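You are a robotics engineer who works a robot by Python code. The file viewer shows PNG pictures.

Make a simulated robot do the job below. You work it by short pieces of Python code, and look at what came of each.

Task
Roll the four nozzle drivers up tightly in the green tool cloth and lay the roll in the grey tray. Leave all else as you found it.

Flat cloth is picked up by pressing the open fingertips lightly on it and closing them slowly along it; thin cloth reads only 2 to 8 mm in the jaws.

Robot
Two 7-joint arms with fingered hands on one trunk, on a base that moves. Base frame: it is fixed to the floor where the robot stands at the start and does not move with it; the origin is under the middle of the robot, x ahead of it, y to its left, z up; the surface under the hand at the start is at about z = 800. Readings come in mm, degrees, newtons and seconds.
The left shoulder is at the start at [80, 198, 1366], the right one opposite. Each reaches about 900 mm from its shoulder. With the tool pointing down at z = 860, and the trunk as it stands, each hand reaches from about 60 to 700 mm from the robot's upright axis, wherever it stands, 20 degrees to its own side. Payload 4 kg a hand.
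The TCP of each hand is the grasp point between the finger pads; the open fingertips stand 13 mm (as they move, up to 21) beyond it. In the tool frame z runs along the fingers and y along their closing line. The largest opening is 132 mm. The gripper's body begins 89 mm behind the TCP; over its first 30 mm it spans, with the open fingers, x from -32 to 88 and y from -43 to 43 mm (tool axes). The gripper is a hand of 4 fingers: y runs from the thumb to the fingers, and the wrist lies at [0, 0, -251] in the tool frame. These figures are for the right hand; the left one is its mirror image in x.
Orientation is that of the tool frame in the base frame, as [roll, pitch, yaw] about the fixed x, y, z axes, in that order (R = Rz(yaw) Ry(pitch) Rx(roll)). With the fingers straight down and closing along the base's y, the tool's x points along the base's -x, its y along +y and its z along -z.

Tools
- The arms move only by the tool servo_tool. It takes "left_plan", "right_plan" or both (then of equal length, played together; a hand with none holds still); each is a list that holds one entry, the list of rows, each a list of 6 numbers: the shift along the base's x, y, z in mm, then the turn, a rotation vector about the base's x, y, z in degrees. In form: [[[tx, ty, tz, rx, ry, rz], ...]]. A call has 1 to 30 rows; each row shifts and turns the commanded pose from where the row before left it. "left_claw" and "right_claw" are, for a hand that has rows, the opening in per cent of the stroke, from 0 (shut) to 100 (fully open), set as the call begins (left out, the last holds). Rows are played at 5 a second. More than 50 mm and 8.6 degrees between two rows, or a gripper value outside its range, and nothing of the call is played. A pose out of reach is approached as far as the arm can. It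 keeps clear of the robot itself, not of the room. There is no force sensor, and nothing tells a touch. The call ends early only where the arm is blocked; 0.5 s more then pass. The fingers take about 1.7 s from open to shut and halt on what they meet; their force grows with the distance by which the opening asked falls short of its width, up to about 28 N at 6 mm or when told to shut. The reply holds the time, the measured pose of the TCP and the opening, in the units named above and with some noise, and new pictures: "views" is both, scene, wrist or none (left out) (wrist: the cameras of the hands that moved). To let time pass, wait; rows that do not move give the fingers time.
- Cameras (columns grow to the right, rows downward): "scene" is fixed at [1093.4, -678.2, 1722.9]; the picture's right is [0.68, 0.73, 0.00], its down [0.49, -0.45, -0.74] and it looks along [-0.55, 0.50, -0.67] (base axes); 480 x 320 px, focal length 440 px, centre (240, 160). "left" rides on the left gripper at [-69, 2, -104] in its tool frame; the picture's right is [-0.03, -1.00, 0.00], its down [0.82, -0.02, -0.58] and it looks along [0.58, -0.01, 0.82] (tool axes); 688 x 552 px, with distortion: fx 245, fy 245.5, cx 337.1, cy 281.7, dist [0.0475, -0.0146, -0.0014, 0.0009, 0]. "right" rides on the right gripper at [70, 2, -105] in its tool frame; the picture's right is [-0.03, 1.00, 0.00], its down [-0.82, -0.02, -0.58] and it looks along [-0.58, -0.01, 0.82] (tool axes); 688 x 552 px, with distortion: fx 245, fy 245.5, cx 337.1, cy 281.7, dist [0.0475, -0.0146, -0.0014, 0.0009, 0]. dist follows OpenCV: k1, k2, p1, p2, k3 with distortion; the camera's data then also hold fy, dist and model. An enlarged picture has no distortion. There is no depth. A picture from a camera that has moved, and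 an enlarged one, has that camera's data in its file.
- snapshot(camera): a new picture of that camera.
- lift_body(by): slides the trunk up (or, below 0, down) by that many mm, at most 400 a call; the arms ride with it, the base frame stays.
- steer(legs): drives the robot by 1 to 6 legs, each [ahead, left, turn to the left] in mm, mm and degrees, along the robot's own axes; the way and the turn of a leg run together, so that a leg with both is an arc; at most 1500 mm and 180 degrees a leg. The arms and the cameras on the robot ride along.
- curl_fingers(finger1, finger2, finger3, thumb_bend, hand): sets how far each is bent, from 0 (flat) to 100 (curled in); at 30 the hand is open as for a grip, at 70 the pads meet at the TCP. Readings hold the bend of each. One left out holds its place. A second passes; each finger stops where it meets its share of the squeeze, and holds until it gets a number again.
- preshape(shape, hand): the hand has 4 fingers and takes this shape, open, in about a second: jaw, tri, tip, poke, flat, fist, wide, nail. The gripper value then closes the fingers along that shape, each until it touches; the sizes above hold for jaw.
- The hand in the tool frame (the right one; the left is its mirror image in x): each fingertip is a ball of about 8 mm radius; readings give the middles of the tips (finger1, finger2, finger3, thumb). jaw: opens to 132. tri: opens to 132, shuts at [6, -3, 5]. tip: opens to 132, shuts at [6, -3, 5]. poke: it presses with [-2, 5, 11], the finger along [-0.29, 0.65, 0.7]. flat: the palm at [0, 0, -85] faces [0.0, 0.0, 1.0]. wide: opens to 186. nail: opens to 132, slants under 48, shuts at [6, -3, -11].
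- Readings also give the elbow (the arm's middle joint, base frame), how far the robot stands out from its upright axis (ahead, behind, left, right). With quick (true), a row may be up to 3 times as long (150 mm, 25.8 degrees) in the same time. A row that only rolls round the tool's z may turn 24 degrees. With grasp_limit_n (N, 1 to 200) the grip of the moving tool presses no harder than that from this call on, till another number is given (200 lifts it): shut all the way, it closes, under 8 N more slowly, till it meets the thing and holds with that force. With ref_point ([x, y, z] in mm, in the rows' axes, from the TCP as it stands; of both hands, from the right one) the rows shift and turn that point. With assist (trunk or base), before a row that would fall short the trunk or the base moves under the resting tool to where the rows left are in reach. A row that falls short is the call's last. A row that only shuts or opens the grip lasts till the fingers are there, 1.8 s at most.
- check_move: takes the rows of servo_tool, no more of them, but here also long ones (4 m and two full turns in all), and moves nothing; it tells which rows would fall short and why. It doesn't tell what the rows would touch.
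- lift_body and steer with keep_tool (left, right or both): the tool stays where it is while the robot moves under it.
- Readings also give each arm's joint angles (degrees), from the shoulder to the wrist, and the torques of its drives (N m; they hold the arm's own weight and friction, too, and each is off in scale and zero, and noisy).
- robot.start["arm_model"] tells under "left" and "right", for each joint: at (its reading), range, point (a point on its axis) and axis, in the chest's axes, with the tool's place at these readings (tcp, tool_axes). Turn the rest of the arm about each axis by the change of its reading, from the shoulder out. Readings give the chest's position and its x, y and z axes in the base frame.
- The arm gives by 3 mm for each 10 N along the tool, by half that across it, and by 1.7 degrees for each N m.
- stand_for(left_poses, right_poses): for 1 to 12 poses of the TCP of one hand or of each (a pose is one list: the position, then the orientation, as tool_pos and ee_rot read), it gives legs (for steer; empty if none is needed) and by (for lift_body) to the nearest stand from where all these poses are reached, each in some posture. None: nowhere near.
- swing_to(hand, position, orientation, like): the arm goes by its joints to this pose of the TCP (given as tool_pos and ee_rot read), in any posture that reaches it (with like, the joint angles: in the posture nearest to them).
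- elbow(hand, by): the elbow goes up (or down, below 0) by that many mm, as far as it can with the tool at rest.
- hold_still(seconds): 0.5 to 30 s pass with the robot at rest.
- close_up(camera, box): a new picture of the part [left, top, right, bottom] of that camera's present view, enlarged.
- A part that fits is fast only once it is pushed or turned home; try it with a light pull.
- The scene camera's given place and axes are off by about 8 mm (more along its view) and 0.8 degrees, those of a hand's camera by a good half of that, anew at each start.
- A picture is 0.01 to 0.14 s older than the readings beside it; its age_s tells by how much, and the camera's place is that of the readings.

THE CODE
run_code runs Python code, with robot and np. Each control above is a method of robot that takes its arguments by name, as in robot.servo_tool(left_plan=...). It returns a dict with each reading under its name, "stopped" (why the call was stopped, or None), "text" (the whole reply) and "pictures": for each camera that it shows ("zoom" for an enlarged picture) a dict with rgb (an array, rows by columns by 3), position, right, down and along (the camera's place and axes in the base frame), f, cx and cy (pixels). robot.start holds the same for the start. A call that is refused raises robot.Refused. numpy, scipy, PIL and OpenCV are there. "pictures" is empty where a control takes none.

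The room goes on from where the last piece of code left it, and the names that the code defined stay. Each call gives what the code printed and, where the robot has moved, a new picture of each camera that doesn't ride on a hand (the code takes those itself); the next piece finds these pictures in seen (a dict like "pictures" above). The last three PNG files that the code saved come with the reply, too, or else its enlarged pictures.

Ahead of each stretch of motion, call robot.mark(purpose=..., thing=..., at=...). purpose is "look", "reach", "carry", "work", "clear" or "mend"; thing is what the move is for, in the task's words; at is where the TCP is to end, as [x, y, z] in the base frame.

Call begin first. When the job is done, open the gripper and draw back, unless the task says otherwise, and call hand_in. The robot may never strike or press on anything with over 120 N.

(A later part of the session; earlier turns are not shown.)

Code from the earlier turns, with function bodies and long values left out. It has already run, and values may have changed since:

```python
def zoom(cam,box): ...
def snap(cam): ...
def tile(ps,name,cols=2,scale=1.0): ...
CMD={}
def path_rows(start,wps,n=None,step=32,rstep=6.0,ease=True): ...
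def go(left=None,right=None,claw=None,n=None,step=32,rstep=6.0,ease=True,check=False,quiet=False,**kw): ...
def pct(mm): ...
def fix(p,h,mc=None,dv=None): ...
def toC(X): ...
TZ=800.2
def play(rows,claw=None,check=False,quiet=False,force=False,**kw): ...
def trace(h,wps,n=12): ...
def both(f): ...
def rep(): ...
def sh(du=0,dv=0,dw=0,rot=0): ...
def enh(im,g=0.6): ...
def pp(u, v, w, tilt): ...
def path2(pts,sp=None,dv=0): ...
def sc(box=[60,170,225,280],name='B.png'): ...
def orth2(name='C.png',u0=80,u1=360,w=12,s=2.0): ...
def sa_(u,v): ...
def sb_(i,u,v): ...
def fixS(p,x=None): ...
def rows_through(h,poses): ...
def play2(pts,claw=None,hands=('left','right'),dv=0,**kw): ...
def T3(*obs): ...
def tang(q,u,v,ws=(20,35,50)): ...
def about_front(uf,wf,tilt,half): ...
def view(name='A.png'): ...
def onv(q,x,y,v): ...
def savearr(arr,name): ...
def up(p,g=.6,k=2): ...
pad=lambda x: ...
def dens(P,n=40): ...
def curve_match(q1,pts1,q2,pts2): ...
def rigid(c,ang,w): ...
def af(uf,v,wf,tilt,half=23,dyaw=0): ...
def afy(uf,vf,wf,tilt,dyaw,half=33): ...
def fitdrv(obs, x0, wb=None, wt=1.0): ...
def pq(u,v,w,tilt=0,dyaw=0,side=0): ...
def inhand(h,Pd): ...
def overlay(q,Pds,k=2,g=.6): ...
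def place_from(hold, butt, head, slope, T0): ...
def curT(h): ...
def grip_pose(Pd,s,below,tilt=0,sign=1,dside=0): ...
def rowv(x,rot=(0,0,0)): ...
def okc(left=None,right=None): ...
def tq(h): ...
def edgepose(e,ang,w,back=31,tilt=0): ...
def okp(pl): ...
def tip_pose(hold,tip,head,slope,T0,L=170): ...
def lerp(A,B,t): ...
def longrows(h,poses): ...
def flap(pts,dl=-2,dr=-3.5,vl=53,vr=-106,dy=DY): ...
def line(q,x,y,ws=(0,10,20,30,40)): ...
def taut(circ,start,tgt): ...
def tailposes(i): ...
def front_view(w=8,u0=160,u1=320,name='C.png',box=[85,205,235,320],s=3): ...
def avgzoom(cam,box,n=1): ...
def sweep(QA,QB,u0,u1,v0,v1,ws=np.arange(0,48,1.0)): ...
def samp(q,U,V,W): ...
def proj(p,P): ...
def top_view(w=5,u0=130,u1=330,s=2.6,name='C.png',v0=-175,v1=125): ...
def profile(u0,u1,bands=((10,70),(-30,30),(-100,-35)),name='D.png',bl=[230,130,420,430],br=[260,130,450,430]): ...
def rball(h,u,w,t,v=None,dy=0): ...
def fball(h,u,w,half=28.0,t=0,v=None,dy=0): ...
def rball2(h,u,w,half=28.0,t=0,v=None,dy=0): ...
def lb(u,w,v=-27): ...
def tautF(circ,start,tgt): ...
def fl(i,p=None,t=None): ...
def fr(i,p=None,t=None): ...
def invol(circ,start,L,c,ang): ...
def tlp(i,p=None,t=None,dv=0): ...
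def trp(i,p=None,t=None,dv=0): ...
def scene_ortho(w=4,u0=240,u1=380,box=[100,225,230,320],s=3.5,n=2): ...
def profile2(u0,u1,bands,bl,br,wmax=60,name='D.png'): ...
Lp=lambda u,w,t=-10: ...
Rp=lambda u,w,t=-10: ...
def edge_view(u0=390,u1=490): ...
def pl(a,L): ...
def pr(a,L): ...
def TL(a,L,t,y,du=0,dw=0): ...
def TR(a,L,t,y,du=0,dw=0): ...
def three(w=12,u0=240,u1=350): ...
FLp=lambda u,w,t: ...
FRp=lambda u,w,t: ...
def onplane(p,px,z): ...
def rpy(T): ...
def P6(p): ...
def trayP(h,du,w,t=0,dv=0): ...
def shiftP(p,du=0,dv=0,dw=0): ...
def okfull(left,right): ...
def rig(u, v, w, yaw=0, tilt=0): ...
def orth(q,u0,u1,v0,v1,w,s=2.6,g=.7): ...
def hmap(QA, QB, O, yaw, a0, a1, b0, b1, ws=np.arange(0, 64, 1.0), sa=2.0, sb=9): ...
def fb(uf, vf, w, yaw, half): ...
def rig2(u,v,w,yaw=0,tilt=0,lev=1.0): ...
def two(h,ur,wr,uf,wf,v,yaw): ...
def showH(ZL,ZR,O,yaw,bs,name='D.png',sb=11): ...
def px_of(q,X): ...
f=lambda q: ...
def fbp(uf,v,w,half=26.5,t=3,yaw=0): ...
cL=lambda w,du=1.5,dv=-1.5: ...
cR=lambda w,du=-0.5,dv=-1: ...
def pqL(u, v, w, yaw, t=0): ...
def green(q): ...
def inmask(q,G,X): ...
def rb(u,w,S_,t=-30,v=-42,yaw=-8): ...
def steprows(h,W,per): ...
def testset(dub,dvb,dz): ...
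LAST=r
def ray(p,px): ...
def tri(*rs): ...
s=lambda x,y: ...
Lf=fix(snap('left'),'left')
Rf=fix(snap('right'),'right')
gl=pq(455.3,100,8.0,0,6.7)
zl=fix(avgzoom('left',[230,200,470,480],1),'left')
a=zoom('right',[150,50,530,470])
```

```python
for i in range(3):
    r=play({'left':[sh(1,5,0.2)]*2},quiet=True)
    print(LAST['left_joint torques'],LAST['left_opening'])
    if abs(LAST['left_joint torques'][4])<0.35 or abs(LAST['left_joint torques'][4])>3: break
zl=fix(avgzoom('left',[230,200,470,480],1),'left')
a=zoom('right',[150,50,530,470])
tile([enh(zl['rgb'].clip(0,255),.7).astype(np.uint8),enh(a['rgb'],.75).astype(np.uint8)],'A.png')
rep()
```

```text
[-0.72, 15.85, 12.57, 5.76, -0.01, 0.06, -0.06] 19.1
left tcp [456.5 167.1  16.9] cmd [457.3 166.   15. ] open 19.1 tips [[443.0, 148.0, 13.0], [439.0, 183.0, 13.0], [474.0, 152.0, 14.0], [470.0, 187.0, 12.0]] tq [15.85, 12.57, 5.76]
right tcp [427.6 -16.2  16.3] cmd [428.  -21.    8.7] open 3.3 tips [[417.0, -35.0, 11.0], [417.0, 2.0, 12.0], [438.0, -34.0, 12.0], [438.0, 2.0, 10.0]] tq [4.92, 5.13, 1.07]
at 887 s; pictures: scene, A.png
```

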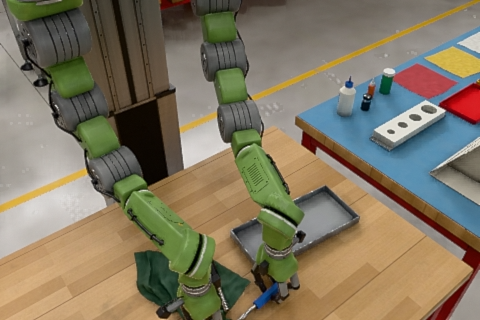

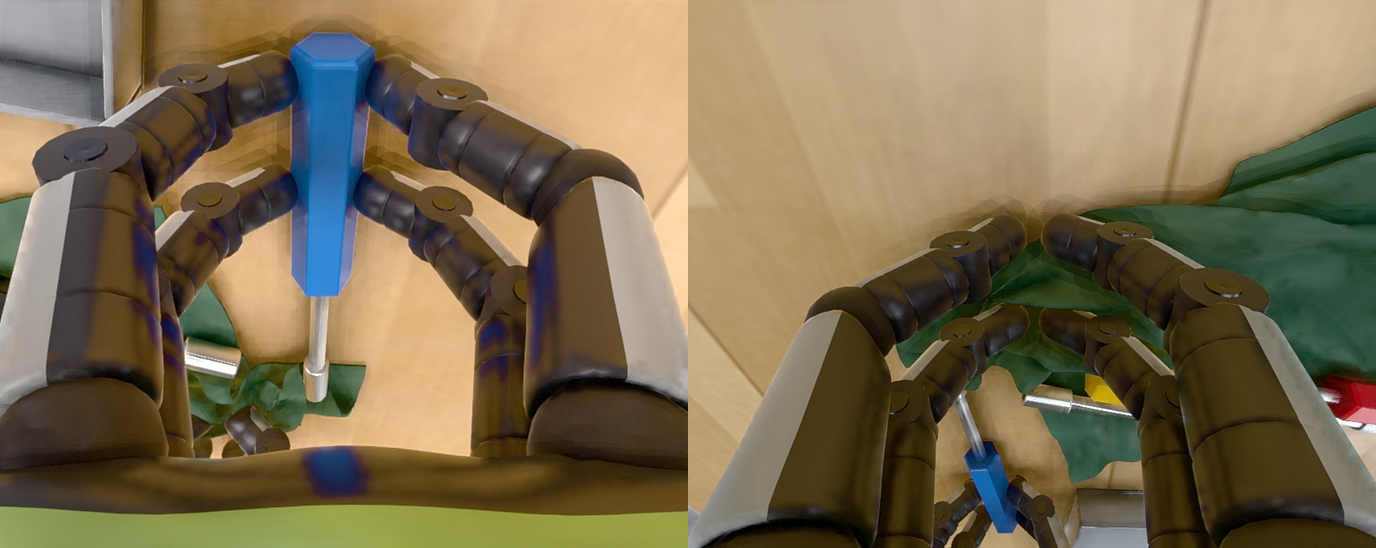

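```python
pk=pq(472,310,8.3,0,0)
robot.mark(purpose='mend',thing='blue nozzle driver, set aside',at=[float(x) for x in pk[0]])
r=go(left=[pq(462,200,15,0,5),pq(470,285,15,0,1),pk],right=[pq(425,-24,35,0,0),pq(380,-60,110,0,0),pq(335,-75,135,0,0)],n=9,quiet=True)
print(LAST['left_opening'])
r=play({'left':[sh()]*3},claw={'left':pct(30)},quiet=True)
a,b=view('A.png')
z=sc([110,205,330,320])
Rf=fix(snap('right'),'right');S=fixS(avgzoom('scene',[115,215,275,320],2))
savearr(np.hstack([orth(q,110,510,-130,170,2,2.2) for q in (Rf,S)]),'C.png')
rep()
```

```text
19.1
left tcp [469.2 310.   15.1] cmd [472.  310.   13.5] open 31.0 tips [[446.0, 292.0, 11.0], [447.0, 328.0, 10.0], [492.0, 292.0, 10.0], [493.0, 328.0, 11.0]] tq [14.59, 12.85, 6.32]
right tcp [334.7 -73.2 139.1] cmd [335.  -75.  140.2] open 4.5 tips [[324.0, -91.0, 134.0], [324.0, -55.0, 135.0], [345.0, -55.0, 134.0], [345.0, -92.0, 135.0]] tq [7.41, 12.42, 5.27]
at 891 s; pictures: scene, A.png, B.png, C.png
```

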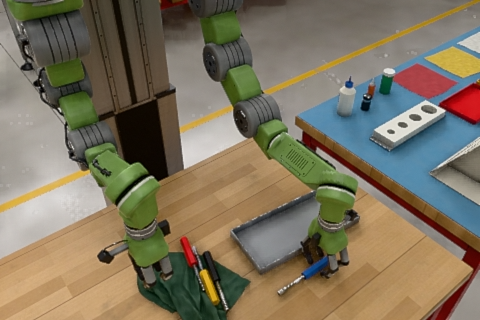

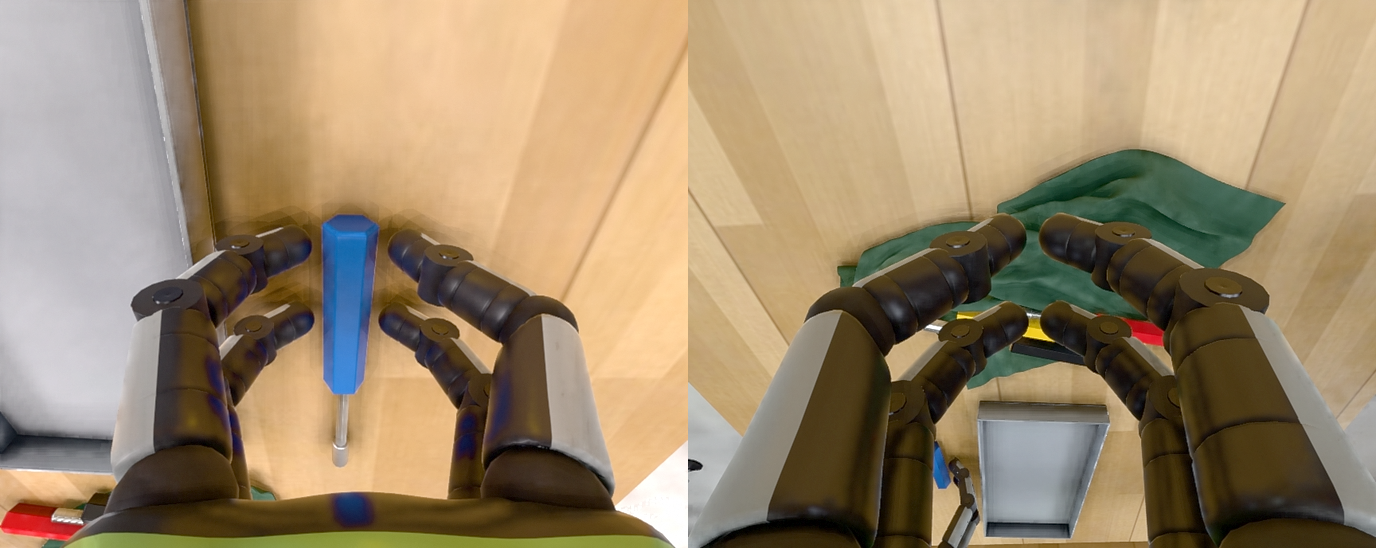

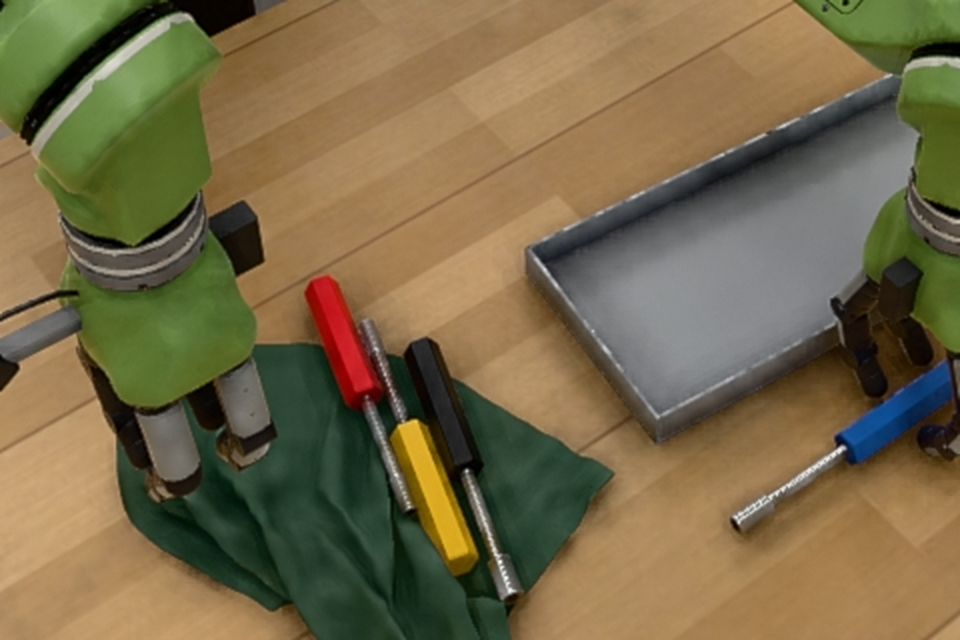

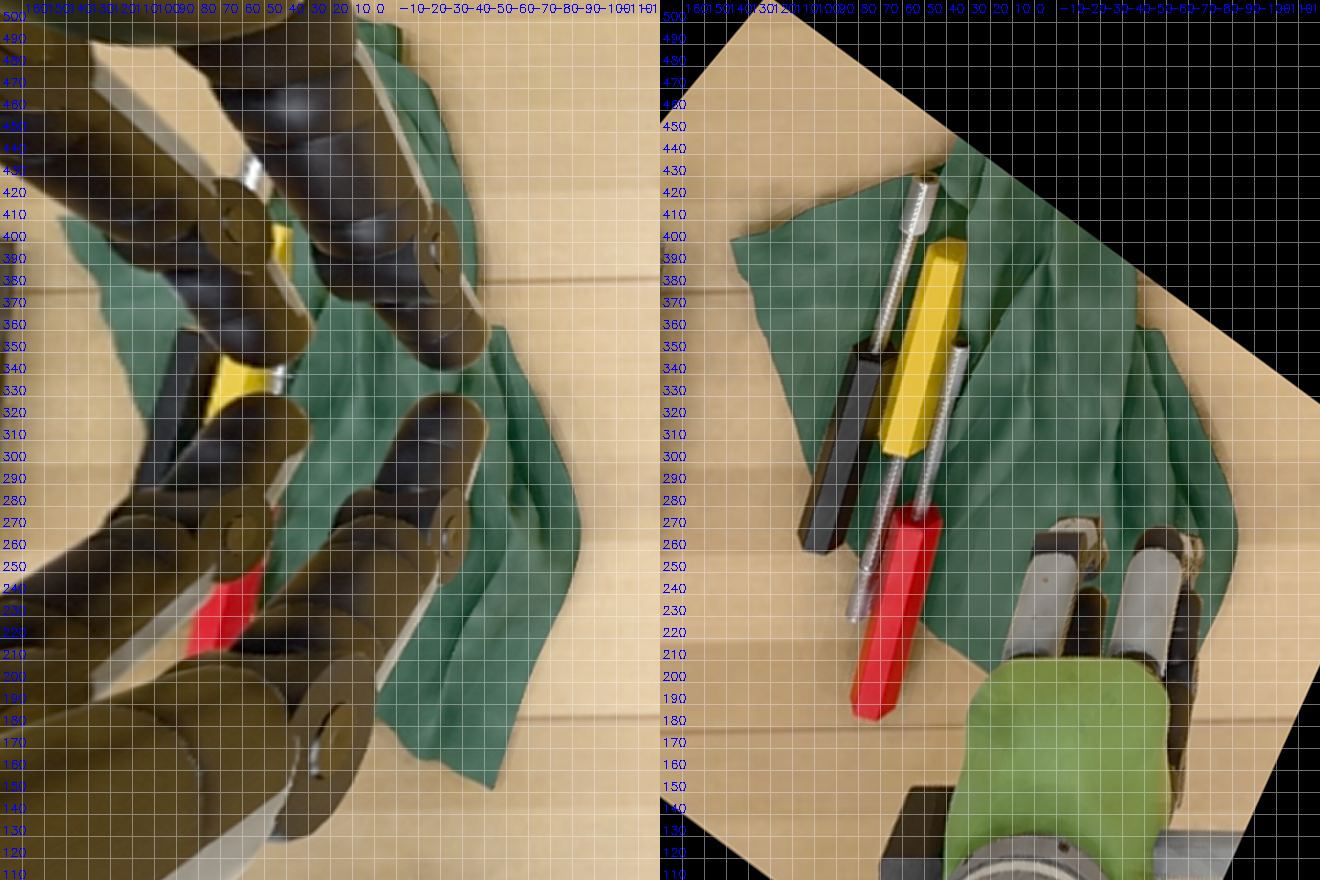

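```python
def chk1(h,W):
    rows=path_rows(CMD[h],W,None,32,6.0,True)
    if len(rows)>30: rows=path_rows(CMD[h],W,30,32,6.0,True)
    t=robot.check_move(**{h+'_plan':[[[float(v) for v in r] for r in rows]]})['text']
    return len(rows),('ok' if 'every row is in reach' in t else t[:260])
W=[pq(468,308,60,0,0),pq(350,190,110,0,40),pq(215,85,85,0,76)]
print(chk1('left',W))
print(chk1('left',W+[pq(195,80,9,0,76)]))
print(chk1('left',W+[pq(195,80,9,0,76),pq(195,85,50,0,76),pq(205,250,50,0,30),pq(212,335,9,0,-3)]))
print(LAST['left_joint angles'])
print([ (j['range']) for j in robot.start['arm_model']['left']['joints']] if 'joints' in robot.start['arm_model']['left'] else robot.start['arm_model']['left'].keys())
```

```text
(19, 'ok')
(22, 'ok')
(30, 'ok')
[-5.4, 19.5, 24.1, 51.7, 141.0, 116.7, -34.3]
dict_keys(['at', 'range', 'point', 'axis', 'slides', 'tcp', 'tool_axes'])
at 891 s; pictures: scene
```

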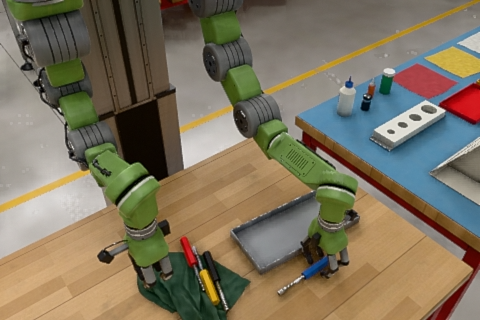

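```python
W=[pq(468,308,60,0,0),pq(350,190,110,0,40),pq(215,80,70,0,76)]
robot.mark(purpose='mend',thing='red nozzle driver, take off the bunched cloth',at=[float(x) for x in pq(200,76,9,0,76)[0]])
r=go(left=W,right=[pq(335,-110,125,0,0)],quiet=True)
a,b=view('A.png')
Lf=fix(snap('left'),'left');Rf=fix(snap('right'),'right')
savearr(np.hstack([orth(q,160,450,0,150,10,3.2) for q in (Lf,Rf)]),'C.png')
rep()
```

```text
left tcp [211.8  81.5  74.8] cmd [215.   80.   75.2] open 31.0 tips [[189.0, 64.0, 70.0], [201.0, 108.0, 70.0], [224.0, 55.0, 71.0], [235.0, 99.0, 70.0]] tq [9.61, 9.92, 5.56]
right tcp [ 333.8 -108.6  129.2] cmd [ 335.  -110.   130.2] open 4.5 tips [[323.0, -126.0, 124.0], [323.0, -90.0, 125.0], [344.0, -127.0, 125.0], [344.0, -90.0, 124.0]] tq [7.69, 12.65, 5.0]
at 896 s; pictures: scene, A.png, C.png
```

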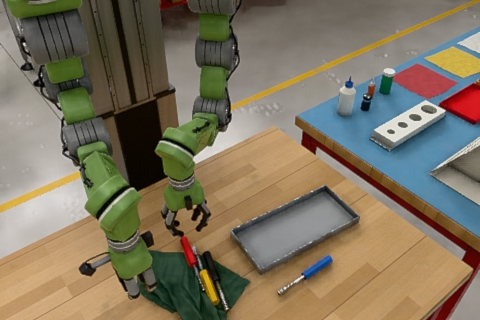

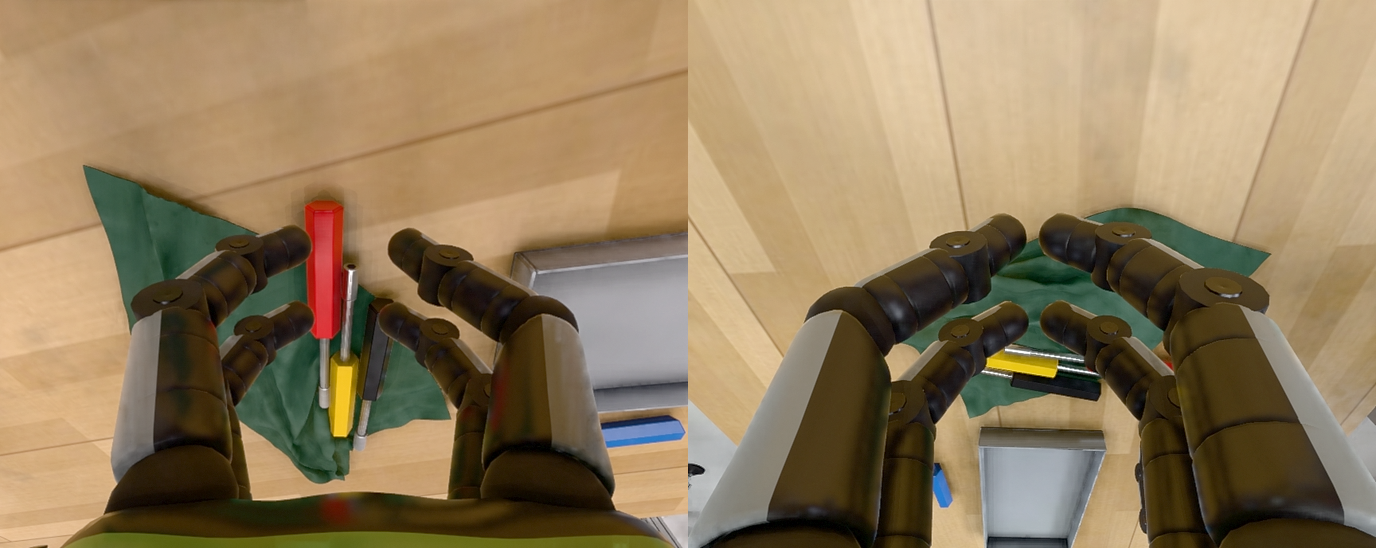

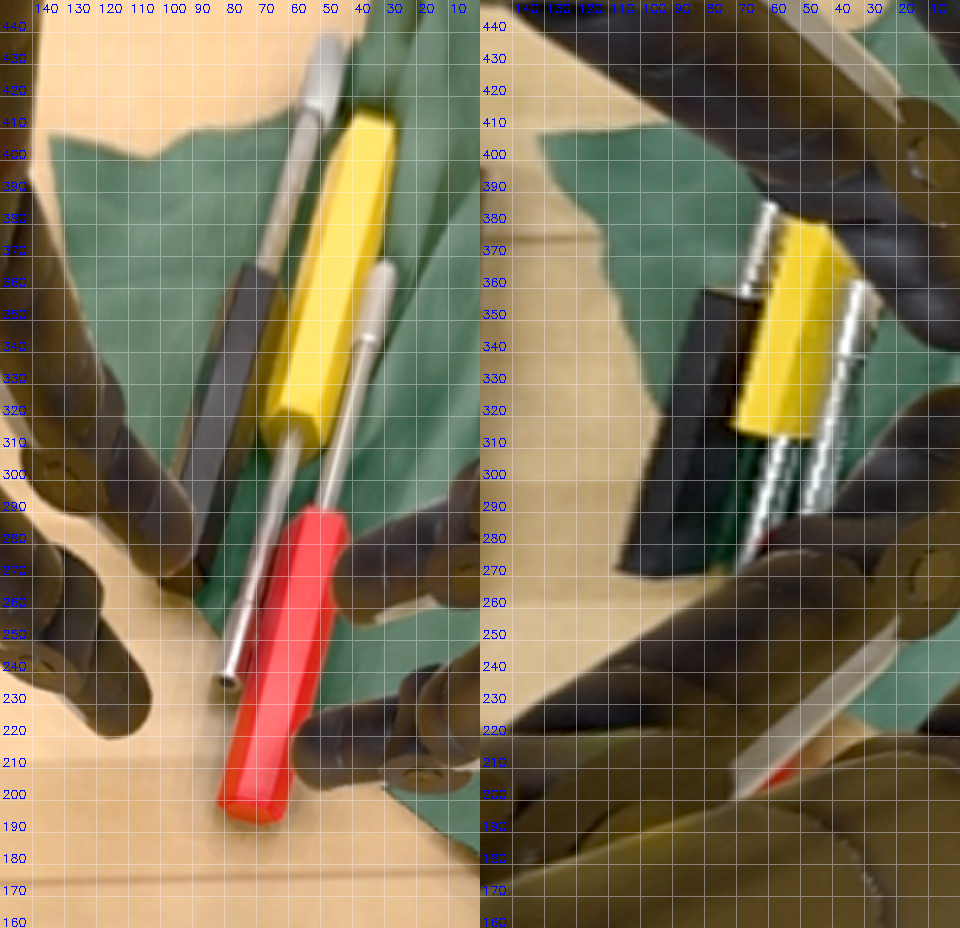

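```python
gl=pq(206,69,8.2,0,77.7)
r=go(left=[pq(206.5,69,35,0,77.7),gl],n=6,quiet=True)
rep()
r=play({'left':[sh()]*5},claw={'left':pct(10)},quiet=True,grasp_limit_n=19)
a,b=view('A.png')
rep()
```

```text
left tcp [202.6  67.9  16.4] cmd [206.   69.   13.4] open 31.0 tips [[180.0, 50.0, 11.0], [191.0, 95.0, 12.0], [215.0, 42.0, 12.0], [225.0, 86.0, 12.0]] tq [8.81, 9.17, 5.94]
right tcp [ 333.9 -108.5  129.2] cmd [ 335.  -110.   130.2] open 4.5 tips [[323.0, -126.0, 124.0], [323.0, -90.0, 125.0], [344.0, -127.0, 125.0], [344.0, -90.0, 124.0]] tq [7.8, 12.71, 5.52]
left tcp [202.1  68.4  15.6] cmd [206.   69.   13.4] open 10.4 tips [[182.0, 61.0, 11.0], [187.0, 85.0, 11.0], [216.0, 48.0, 10.0], [223.0, 82.0, 8.0]] tq [8.11, 9.03, 5.51]
right tcp [ 333.6 -108.2  129.4] cmd [ 335.  -110.   130.2] open 4.5 tips [[323.0, -126.0, 124.0], [323.0, -90.0, 125.0], [344.0, -127.0, 125.0], [343.0, -90.0, 125.0]] tq [8.1, 12.28, 4.83]
at 899 s; pictures: scene, A.png
```

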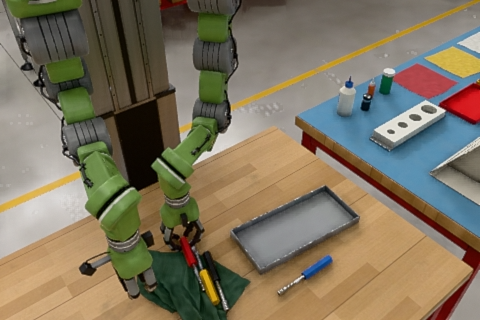

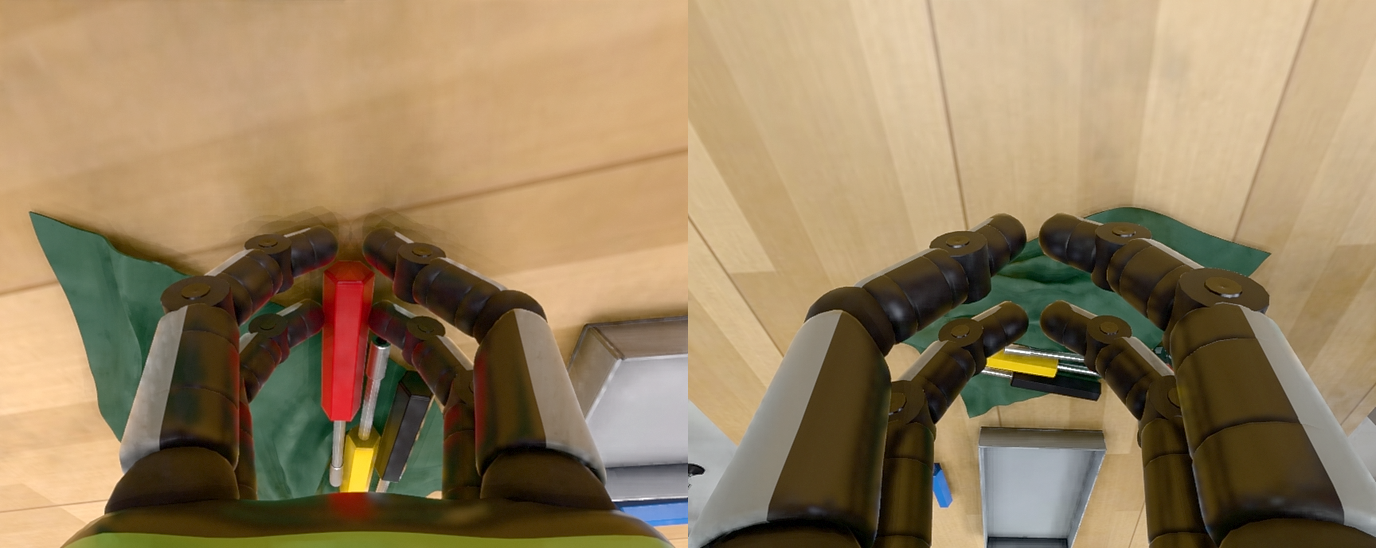

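```python
r=go(left=[pq(205,68,32,0,75)],n=4,quiet=True)
a,b=view('A.png')
z=sc([130,205,290,320])
rep()
```

```text
left tcp [203.6  66.5  39.5] cmd [205.   68.   37.2] open 9.8 tips [[182.0, 59.0, 34.0], [190.0, 84.0, 35.0], [216.0, 45.0, 33.0], [225.0, 77.0, 33.0]] tq [8.98, 9.95, 5.57]
right tcp [ 333.9 -108.5  129.2] cmd [ 335.  -110.   130.2] open 4.5 tips [[323.0, -126.0, 124.0], [323.0, -90.0, 125.0], [344.0, -127.0, 125.0], [344.0, -90.0, 124.0]] tq [7.68, 12.68, 4.89]
at 901 s; pictures: scene, A.png, B.png
```

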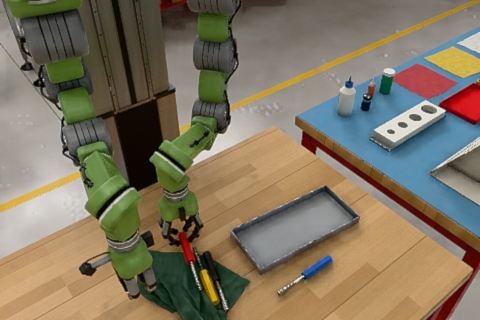

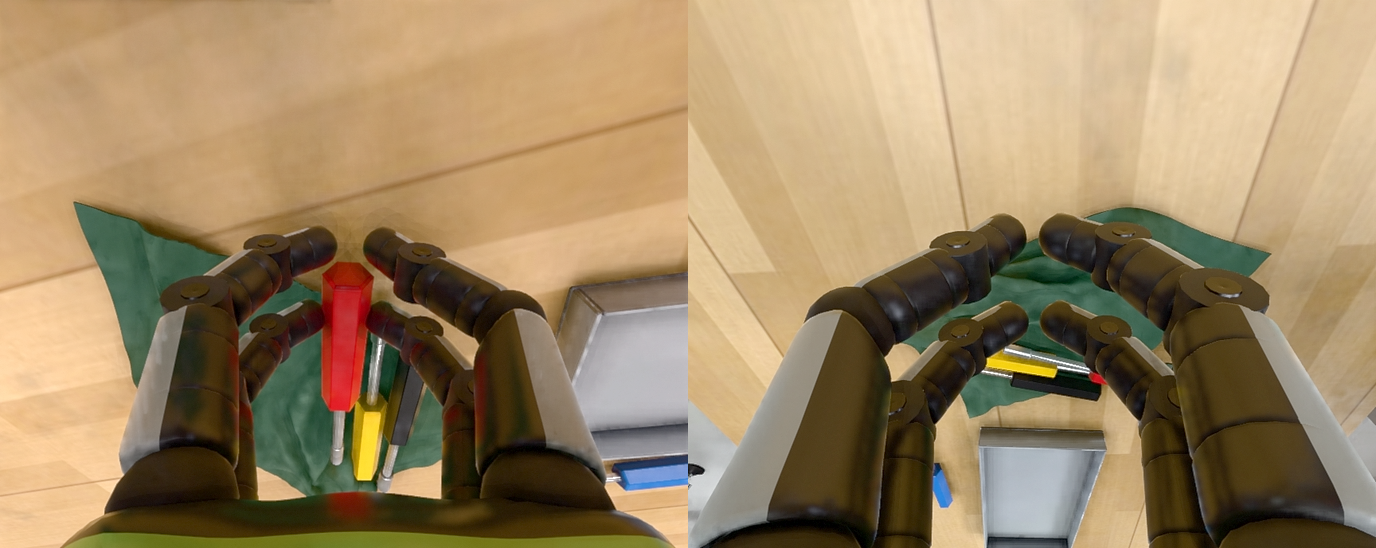

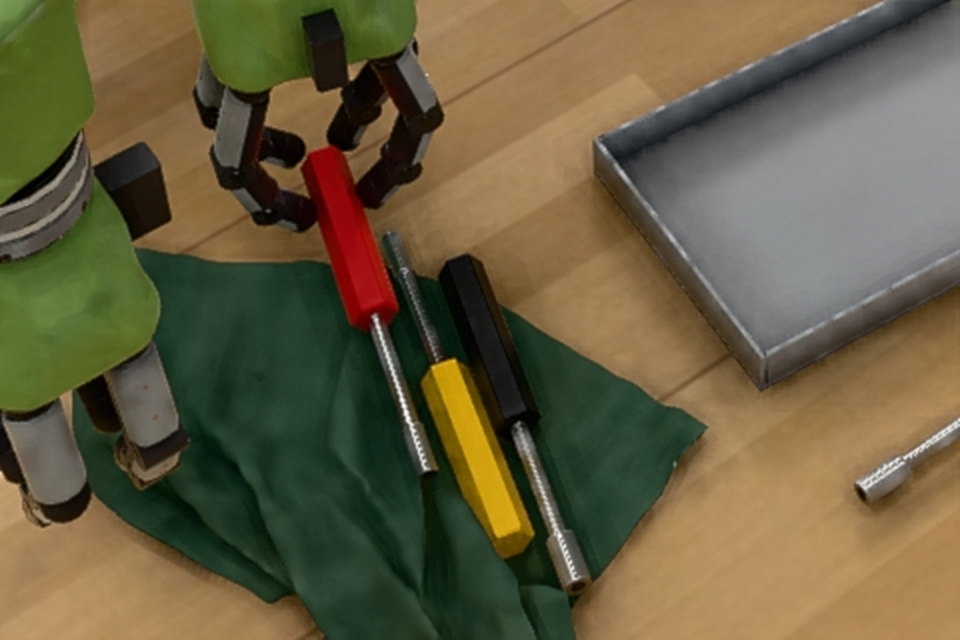

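```python
pk=pq(208,350,8.5,0,-3)
robot.mark(purpose='mend',thing='red nozzle driver, set aside',at=[float(x) for x in pk[0]])
r=go(left=[pq(203,80,42,0,42),pq(203,140,40,0,4),pq(206,250,32,0,-2),pq(208,335,20,0,-3),pk],n=22,quiet=True)
a,b=view('A.png')
z=sc([170,165,330,275])
rep()
```

```text
left tcp [205.8 349.   15.2] cmd [208.  350.   13.7] open 10.0 tips [[190.0, 332.0, 9.0], [194.0, 368.0, 10.0], [221.0, 330.0, 9.0], [220.0, 366.0, 11.0]] tq [2.21, 8.24, 6.22]
right tcp [ 333.4 -108.6  130.1] cmd [ 335.  -110.   130.2] open 4.5 tips [[323.0, -126.0, 125.0], [323.0, -90.0, 126.0], [344.0, -127.0, 126.0], [343.0, -90.0, 125.0]] tq [7.75, 12.88, 5.02]
at 906 s; pictures: scene, A.png, B.png
```

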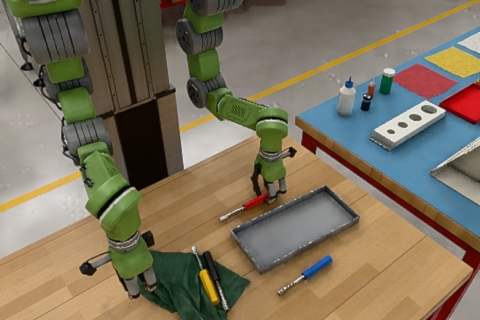

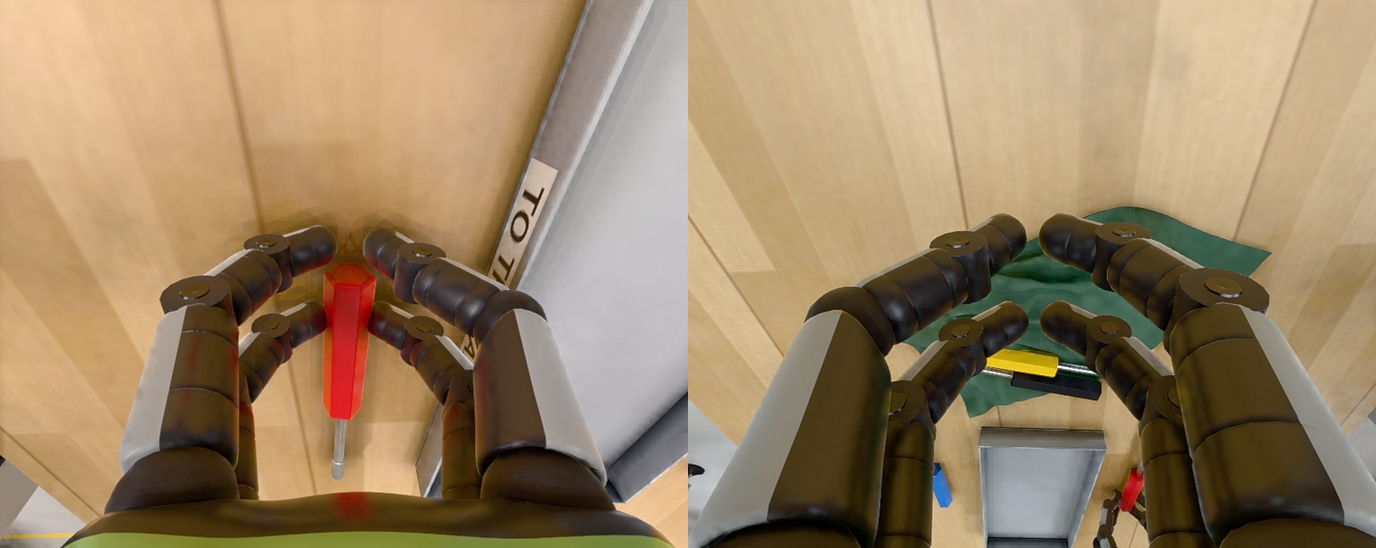

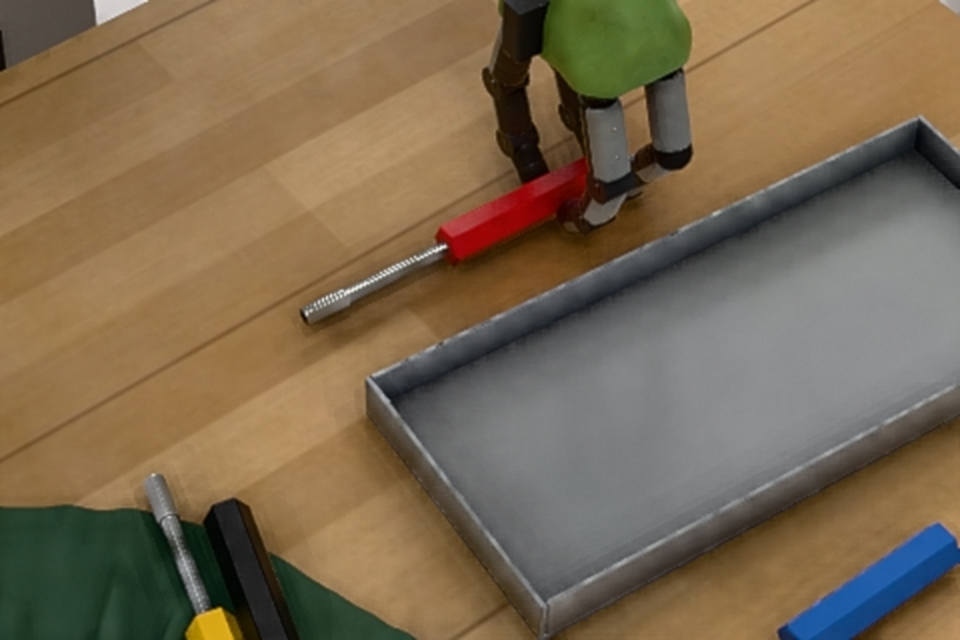

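```python
r=play({'left':[sh()]*2},claw={'left':pct(27)},quiet=True)
r=go(left=[pq(207,348,45,0,-3),pq(208,300,75,0,8)],n=5,quiet=True)
a=zoom('left',[330,60,600,460]);savearr(np.rot90(enh(a['rgb'],.8),1),'B.png')
robot.mark(purpose='mend',thing='black nozzle driver, take off the bunched cloth',at=[float(x) for x in pq(276,95,10,0,76.6)[0]])
r=go(left=[pq(225,190,75,0,45),pq(243,113,48,0,76.6)],n=13,quiet=True)
a,b=view('A.png')
Lf=fix(snap('left'),'left');Rf=fix(snap('right'),'right')
savearr(np.hstack([orth(q,200,450,0,150,11,3.2) for q in (Lf,Rf)]),'C.png')
rep()
```

```text
left tcp [241.1 111.2  56.1] cmd [243.  113.   53.2] open 26.3 tips [[219.0, 95.0, 51.0], [228.0, 135.0, 51.0], [254.0, 87.0, 51.0], [263.0, 128.0, 51.0]] tq [8.95, 9.28, 6.14]
right tcp [ 332.7 -108.2  129.6] cmd [ 335.  -110.   130.2] open 4.5 tips [[322.0, -126.0, 124.0], [322.0, -90.0, 125.0], [343.0, -127.0, 125.0], [343.0, -90.0, 125.0]] tq [7.59, 12.16, 4.75]
at 912 s; pictures: scene, B.png, A.png, C.png
```

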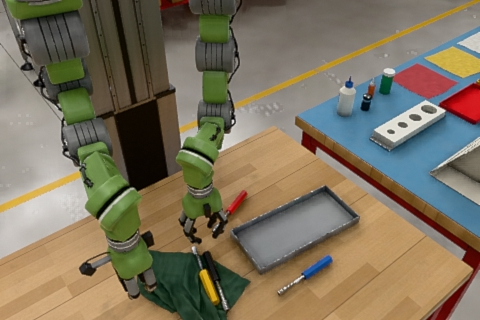

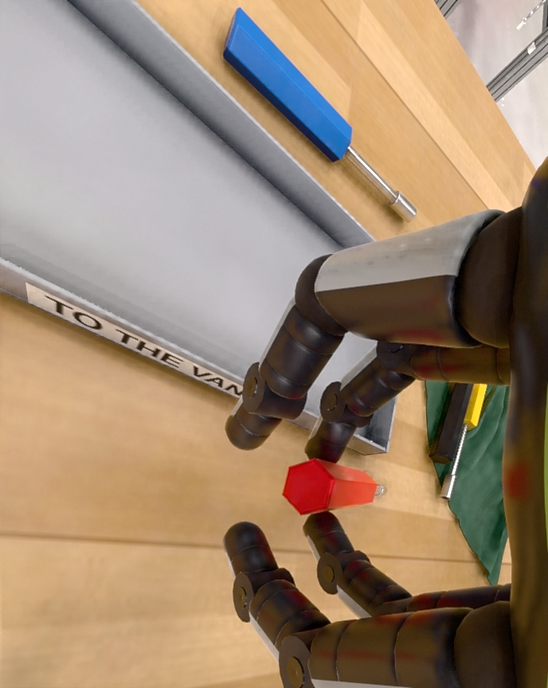

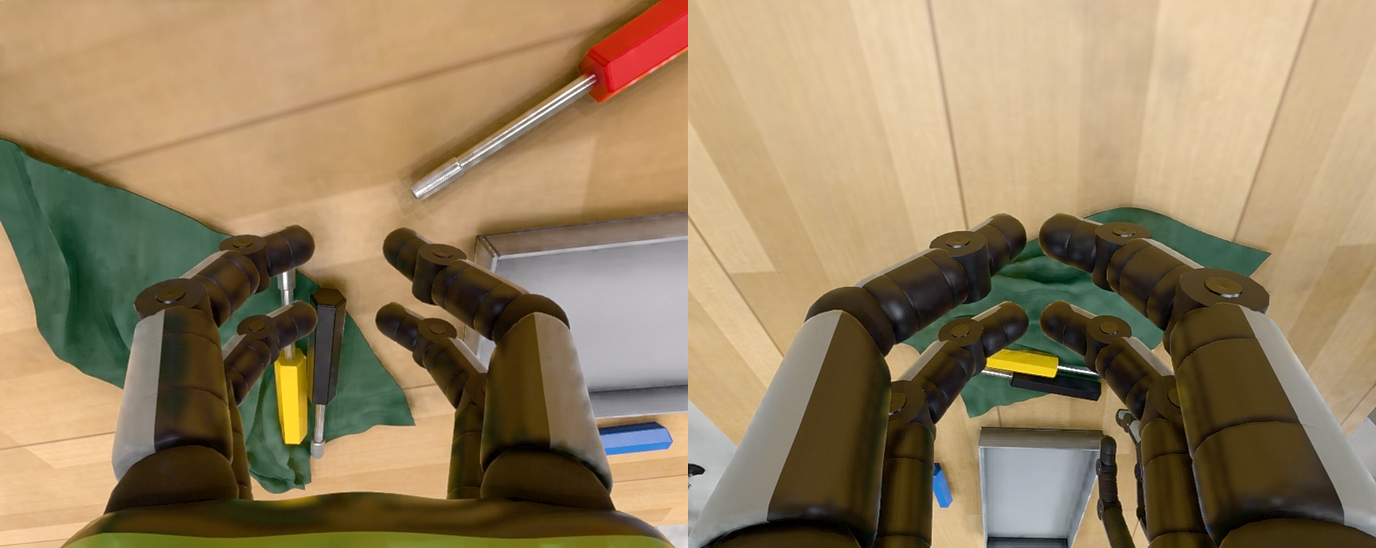

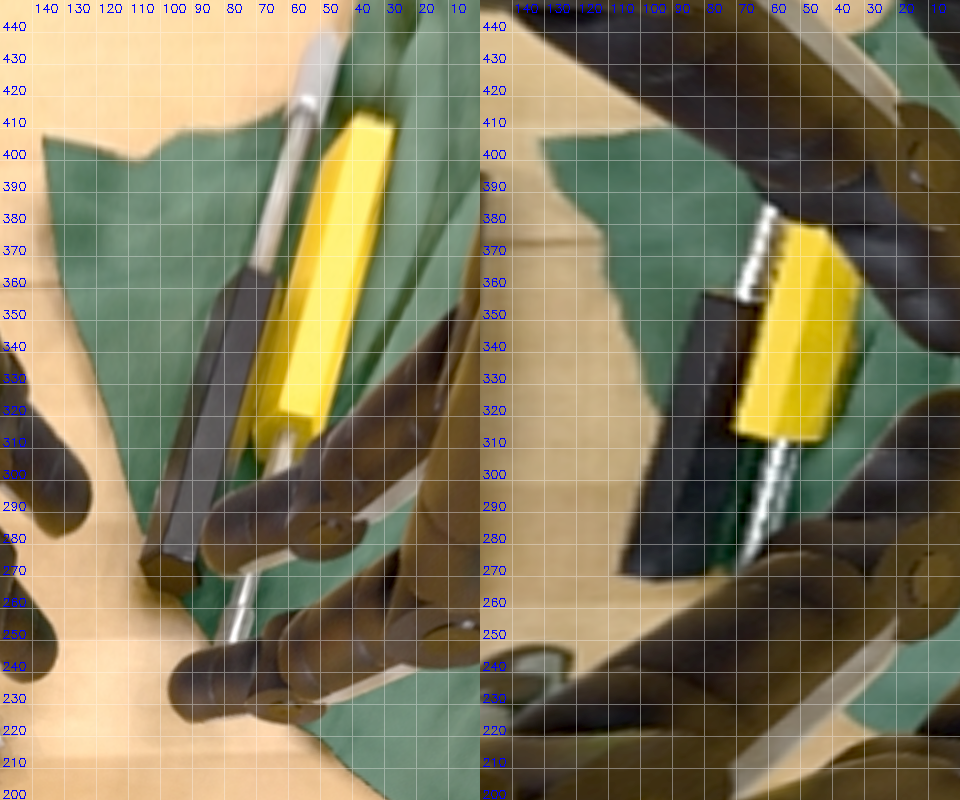

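```python
dd=np.array([0.972,-0.232]);nn=np.array([0.232,0.972]);Bk=np.array([269,97.5])+np.array([2.5,1.0])
P=lambda s_,l_,w_: pq(*(Bk+dd*s_+nn*l_),w_,0,76.6)
r=go(left=[P(-30,11.5,25),P(-30,11.5,9.3)],n=5,quiet=True)
r=go(left=[P(-30,0,9.3)],n=3,quiet=True)
a,b=view('A.png');rep()
z=sc([150,185,310,320])
```

```text
left tcp [240.1 105.3  16.3] cmd [242.3 105.5  14.5] open 26.3 tips [[218.0, 89.0, 11.0], [227.0, 129.0, 11.0], [253.0, 81.0, 11.0], [263.0, 122.0, 11.0]] tq [8.75, 9.08, 5.95]
right tcp [ 332.8 -108.3  129.5] cmd [ 335.  -110.   130.2] open 4.5 tips [[322.0, -126.0, 124.0], [322.0, -90.0, 125.0], [343.0, -127.0, 125.0], [343.0, -90.0, 125.0]] tq [7.45, 12.86, 5.03]
at 914 s; pictures: scene, A.png, B.png
```

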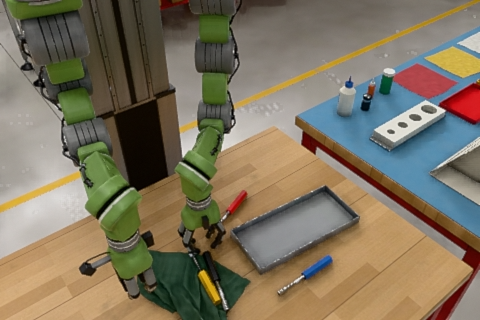

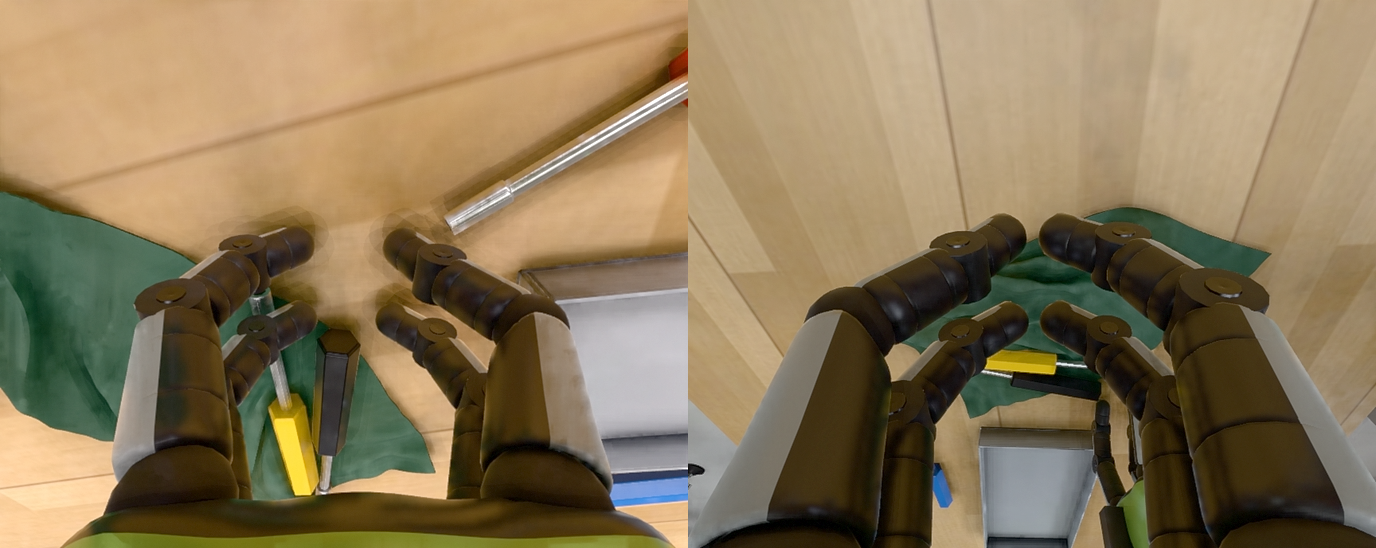

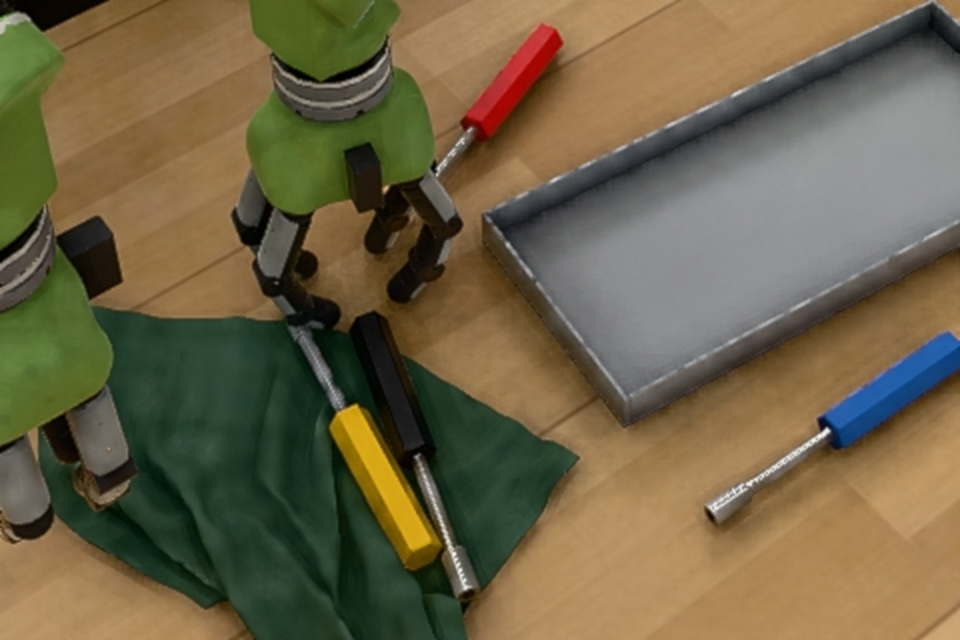

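```python
r=go(left=[P(9,-1.5,9.3)],n=5,quiet=True)
r=play({'left':[sh()]*5},claw={'left':pct(10)},quiet=True,grasp_limit_n=19)
rep()
r=go(left=[P(6,2,30)],n=4,quiet=True)
a,b=view('A.png');rep()
z=sc([150,185,310,320])
S=fixS(z);print('red',[np.round(toC(onplane(S,p_,TZ+10)),0) for p_ in ((552/2,36/2),(472/2,132/2))])
```

```text
left tcp [277.3  94.   16.3] cmd [279.9  95.   14.5] open 9.2 tips [[257.0, 87.0, 12.0], [262.0, 111.0, 12.0], [292.0, 75.0, 10.0], [299.0, 106.0, 10.0]] tq [10.02, 9.24, 4.93]
right tcp [ 332.8 -108.4  129.5] cmd [ 335.  -110.   130.2] open 4.5 tips [[322.0, -126.0, 124.0], [322.0, -90.0, 125.0], [343.0, -127.0, 125.0], [343.0, -90.0, 125.0]] tq [8.01, 12.79, 5.08]
left tcp [277.6  97.   36.7] cmd [277.8  99.1  35.2] open 9.9 tips [[257.0, 90.0, 32.0], [262.0, 114.0, 32.0], [291.0, 78.0, 31.0], [299.0, 107.0, 31.0]] tq [10.25, 10.13, 5.81]
right tcp [ 332.8 -108.3  129.5] cmd [ 335.  -110.   130.2] open 4.5 tips [[322.0, -126.0, 124.0], [322.0, -90.0, 125.0], [343.0, -127.0, 125.0], [343.0, -90.0, 125.0]] tq [7.35, 12.76, 5.18]
red [array([157., 304.,  10.]), array([192., 219.,  10.])]
at 920 s; pictures: scene, A.png, B.png
```

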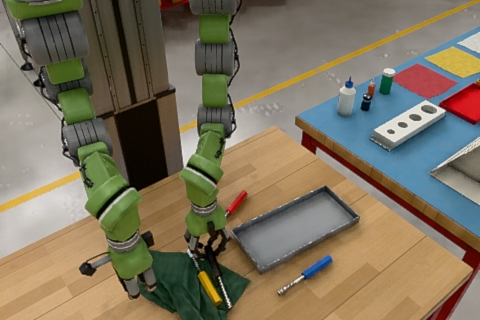

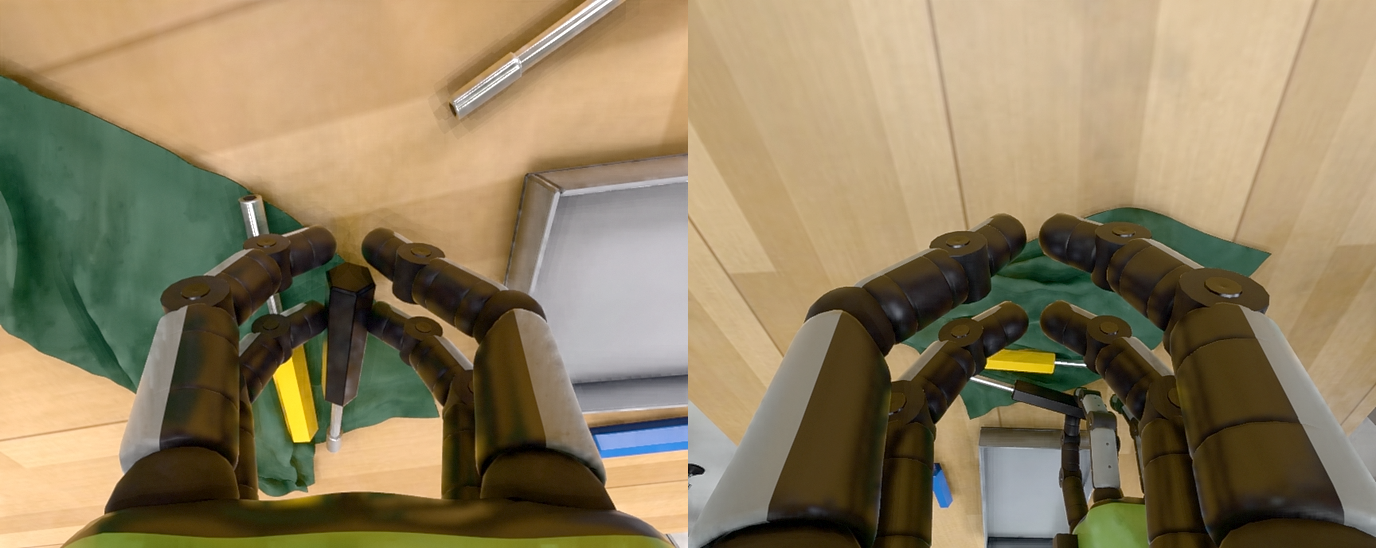

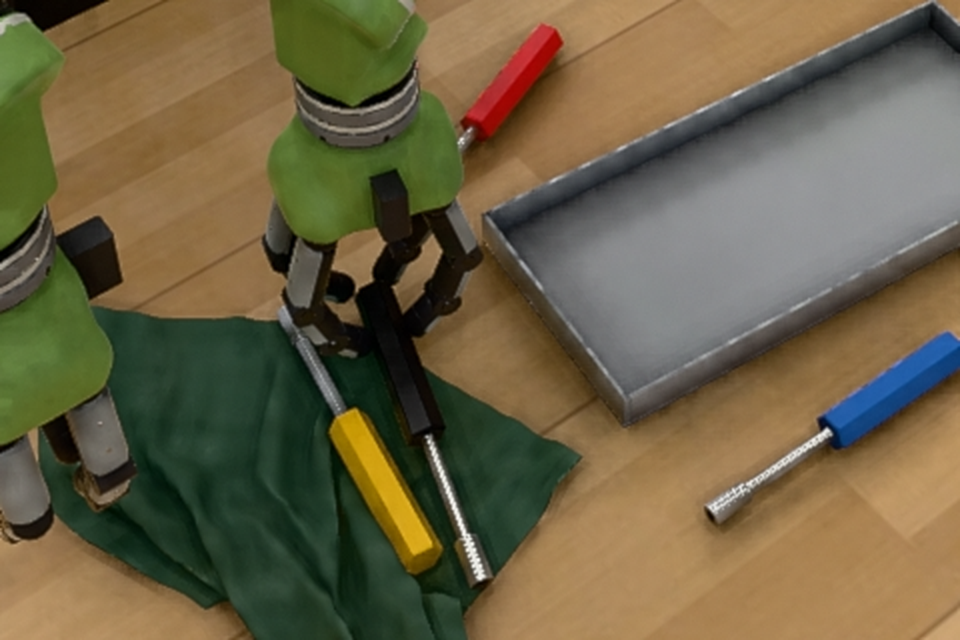

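```python
pk=pq(346,372,12,0,-5)
robot.mark(purpose='mend',thing='black nozzle driver, set aside',at=[float(x) for x in pk[0]])
r=go(left=[pq(280,108,65,0,72),pq(300,165,80,0,50)],n=7,quiet=True)
a,b=view('A.png');rep()
z=sc([170,185,330,320])
```

```text
left tcp [297.7 163.9  85.5] cmd [300.  165.   85.2] open 9.7 tips [[276.0, 166.0, 81.0], [292.0, 186.0, 81.0], [302.0, 140.0, 79.0], [321.0, 163.0, 79.0]] tq [9.73, 10.8, 5.35]
right tcp [ 332.8 -107.9  129.7] cmd [ 335.  -110.   130.2] open 4.5 tips [[322.0, -125.0, 124.0], [322.0, -90.0, 125.0], [343.0, -126.0, 125.0], [343.0, -90.0, 125.0]] tq [7.43, 12.96, 5.38]
at 922 s; pictures: scene, A.png, B.png
```

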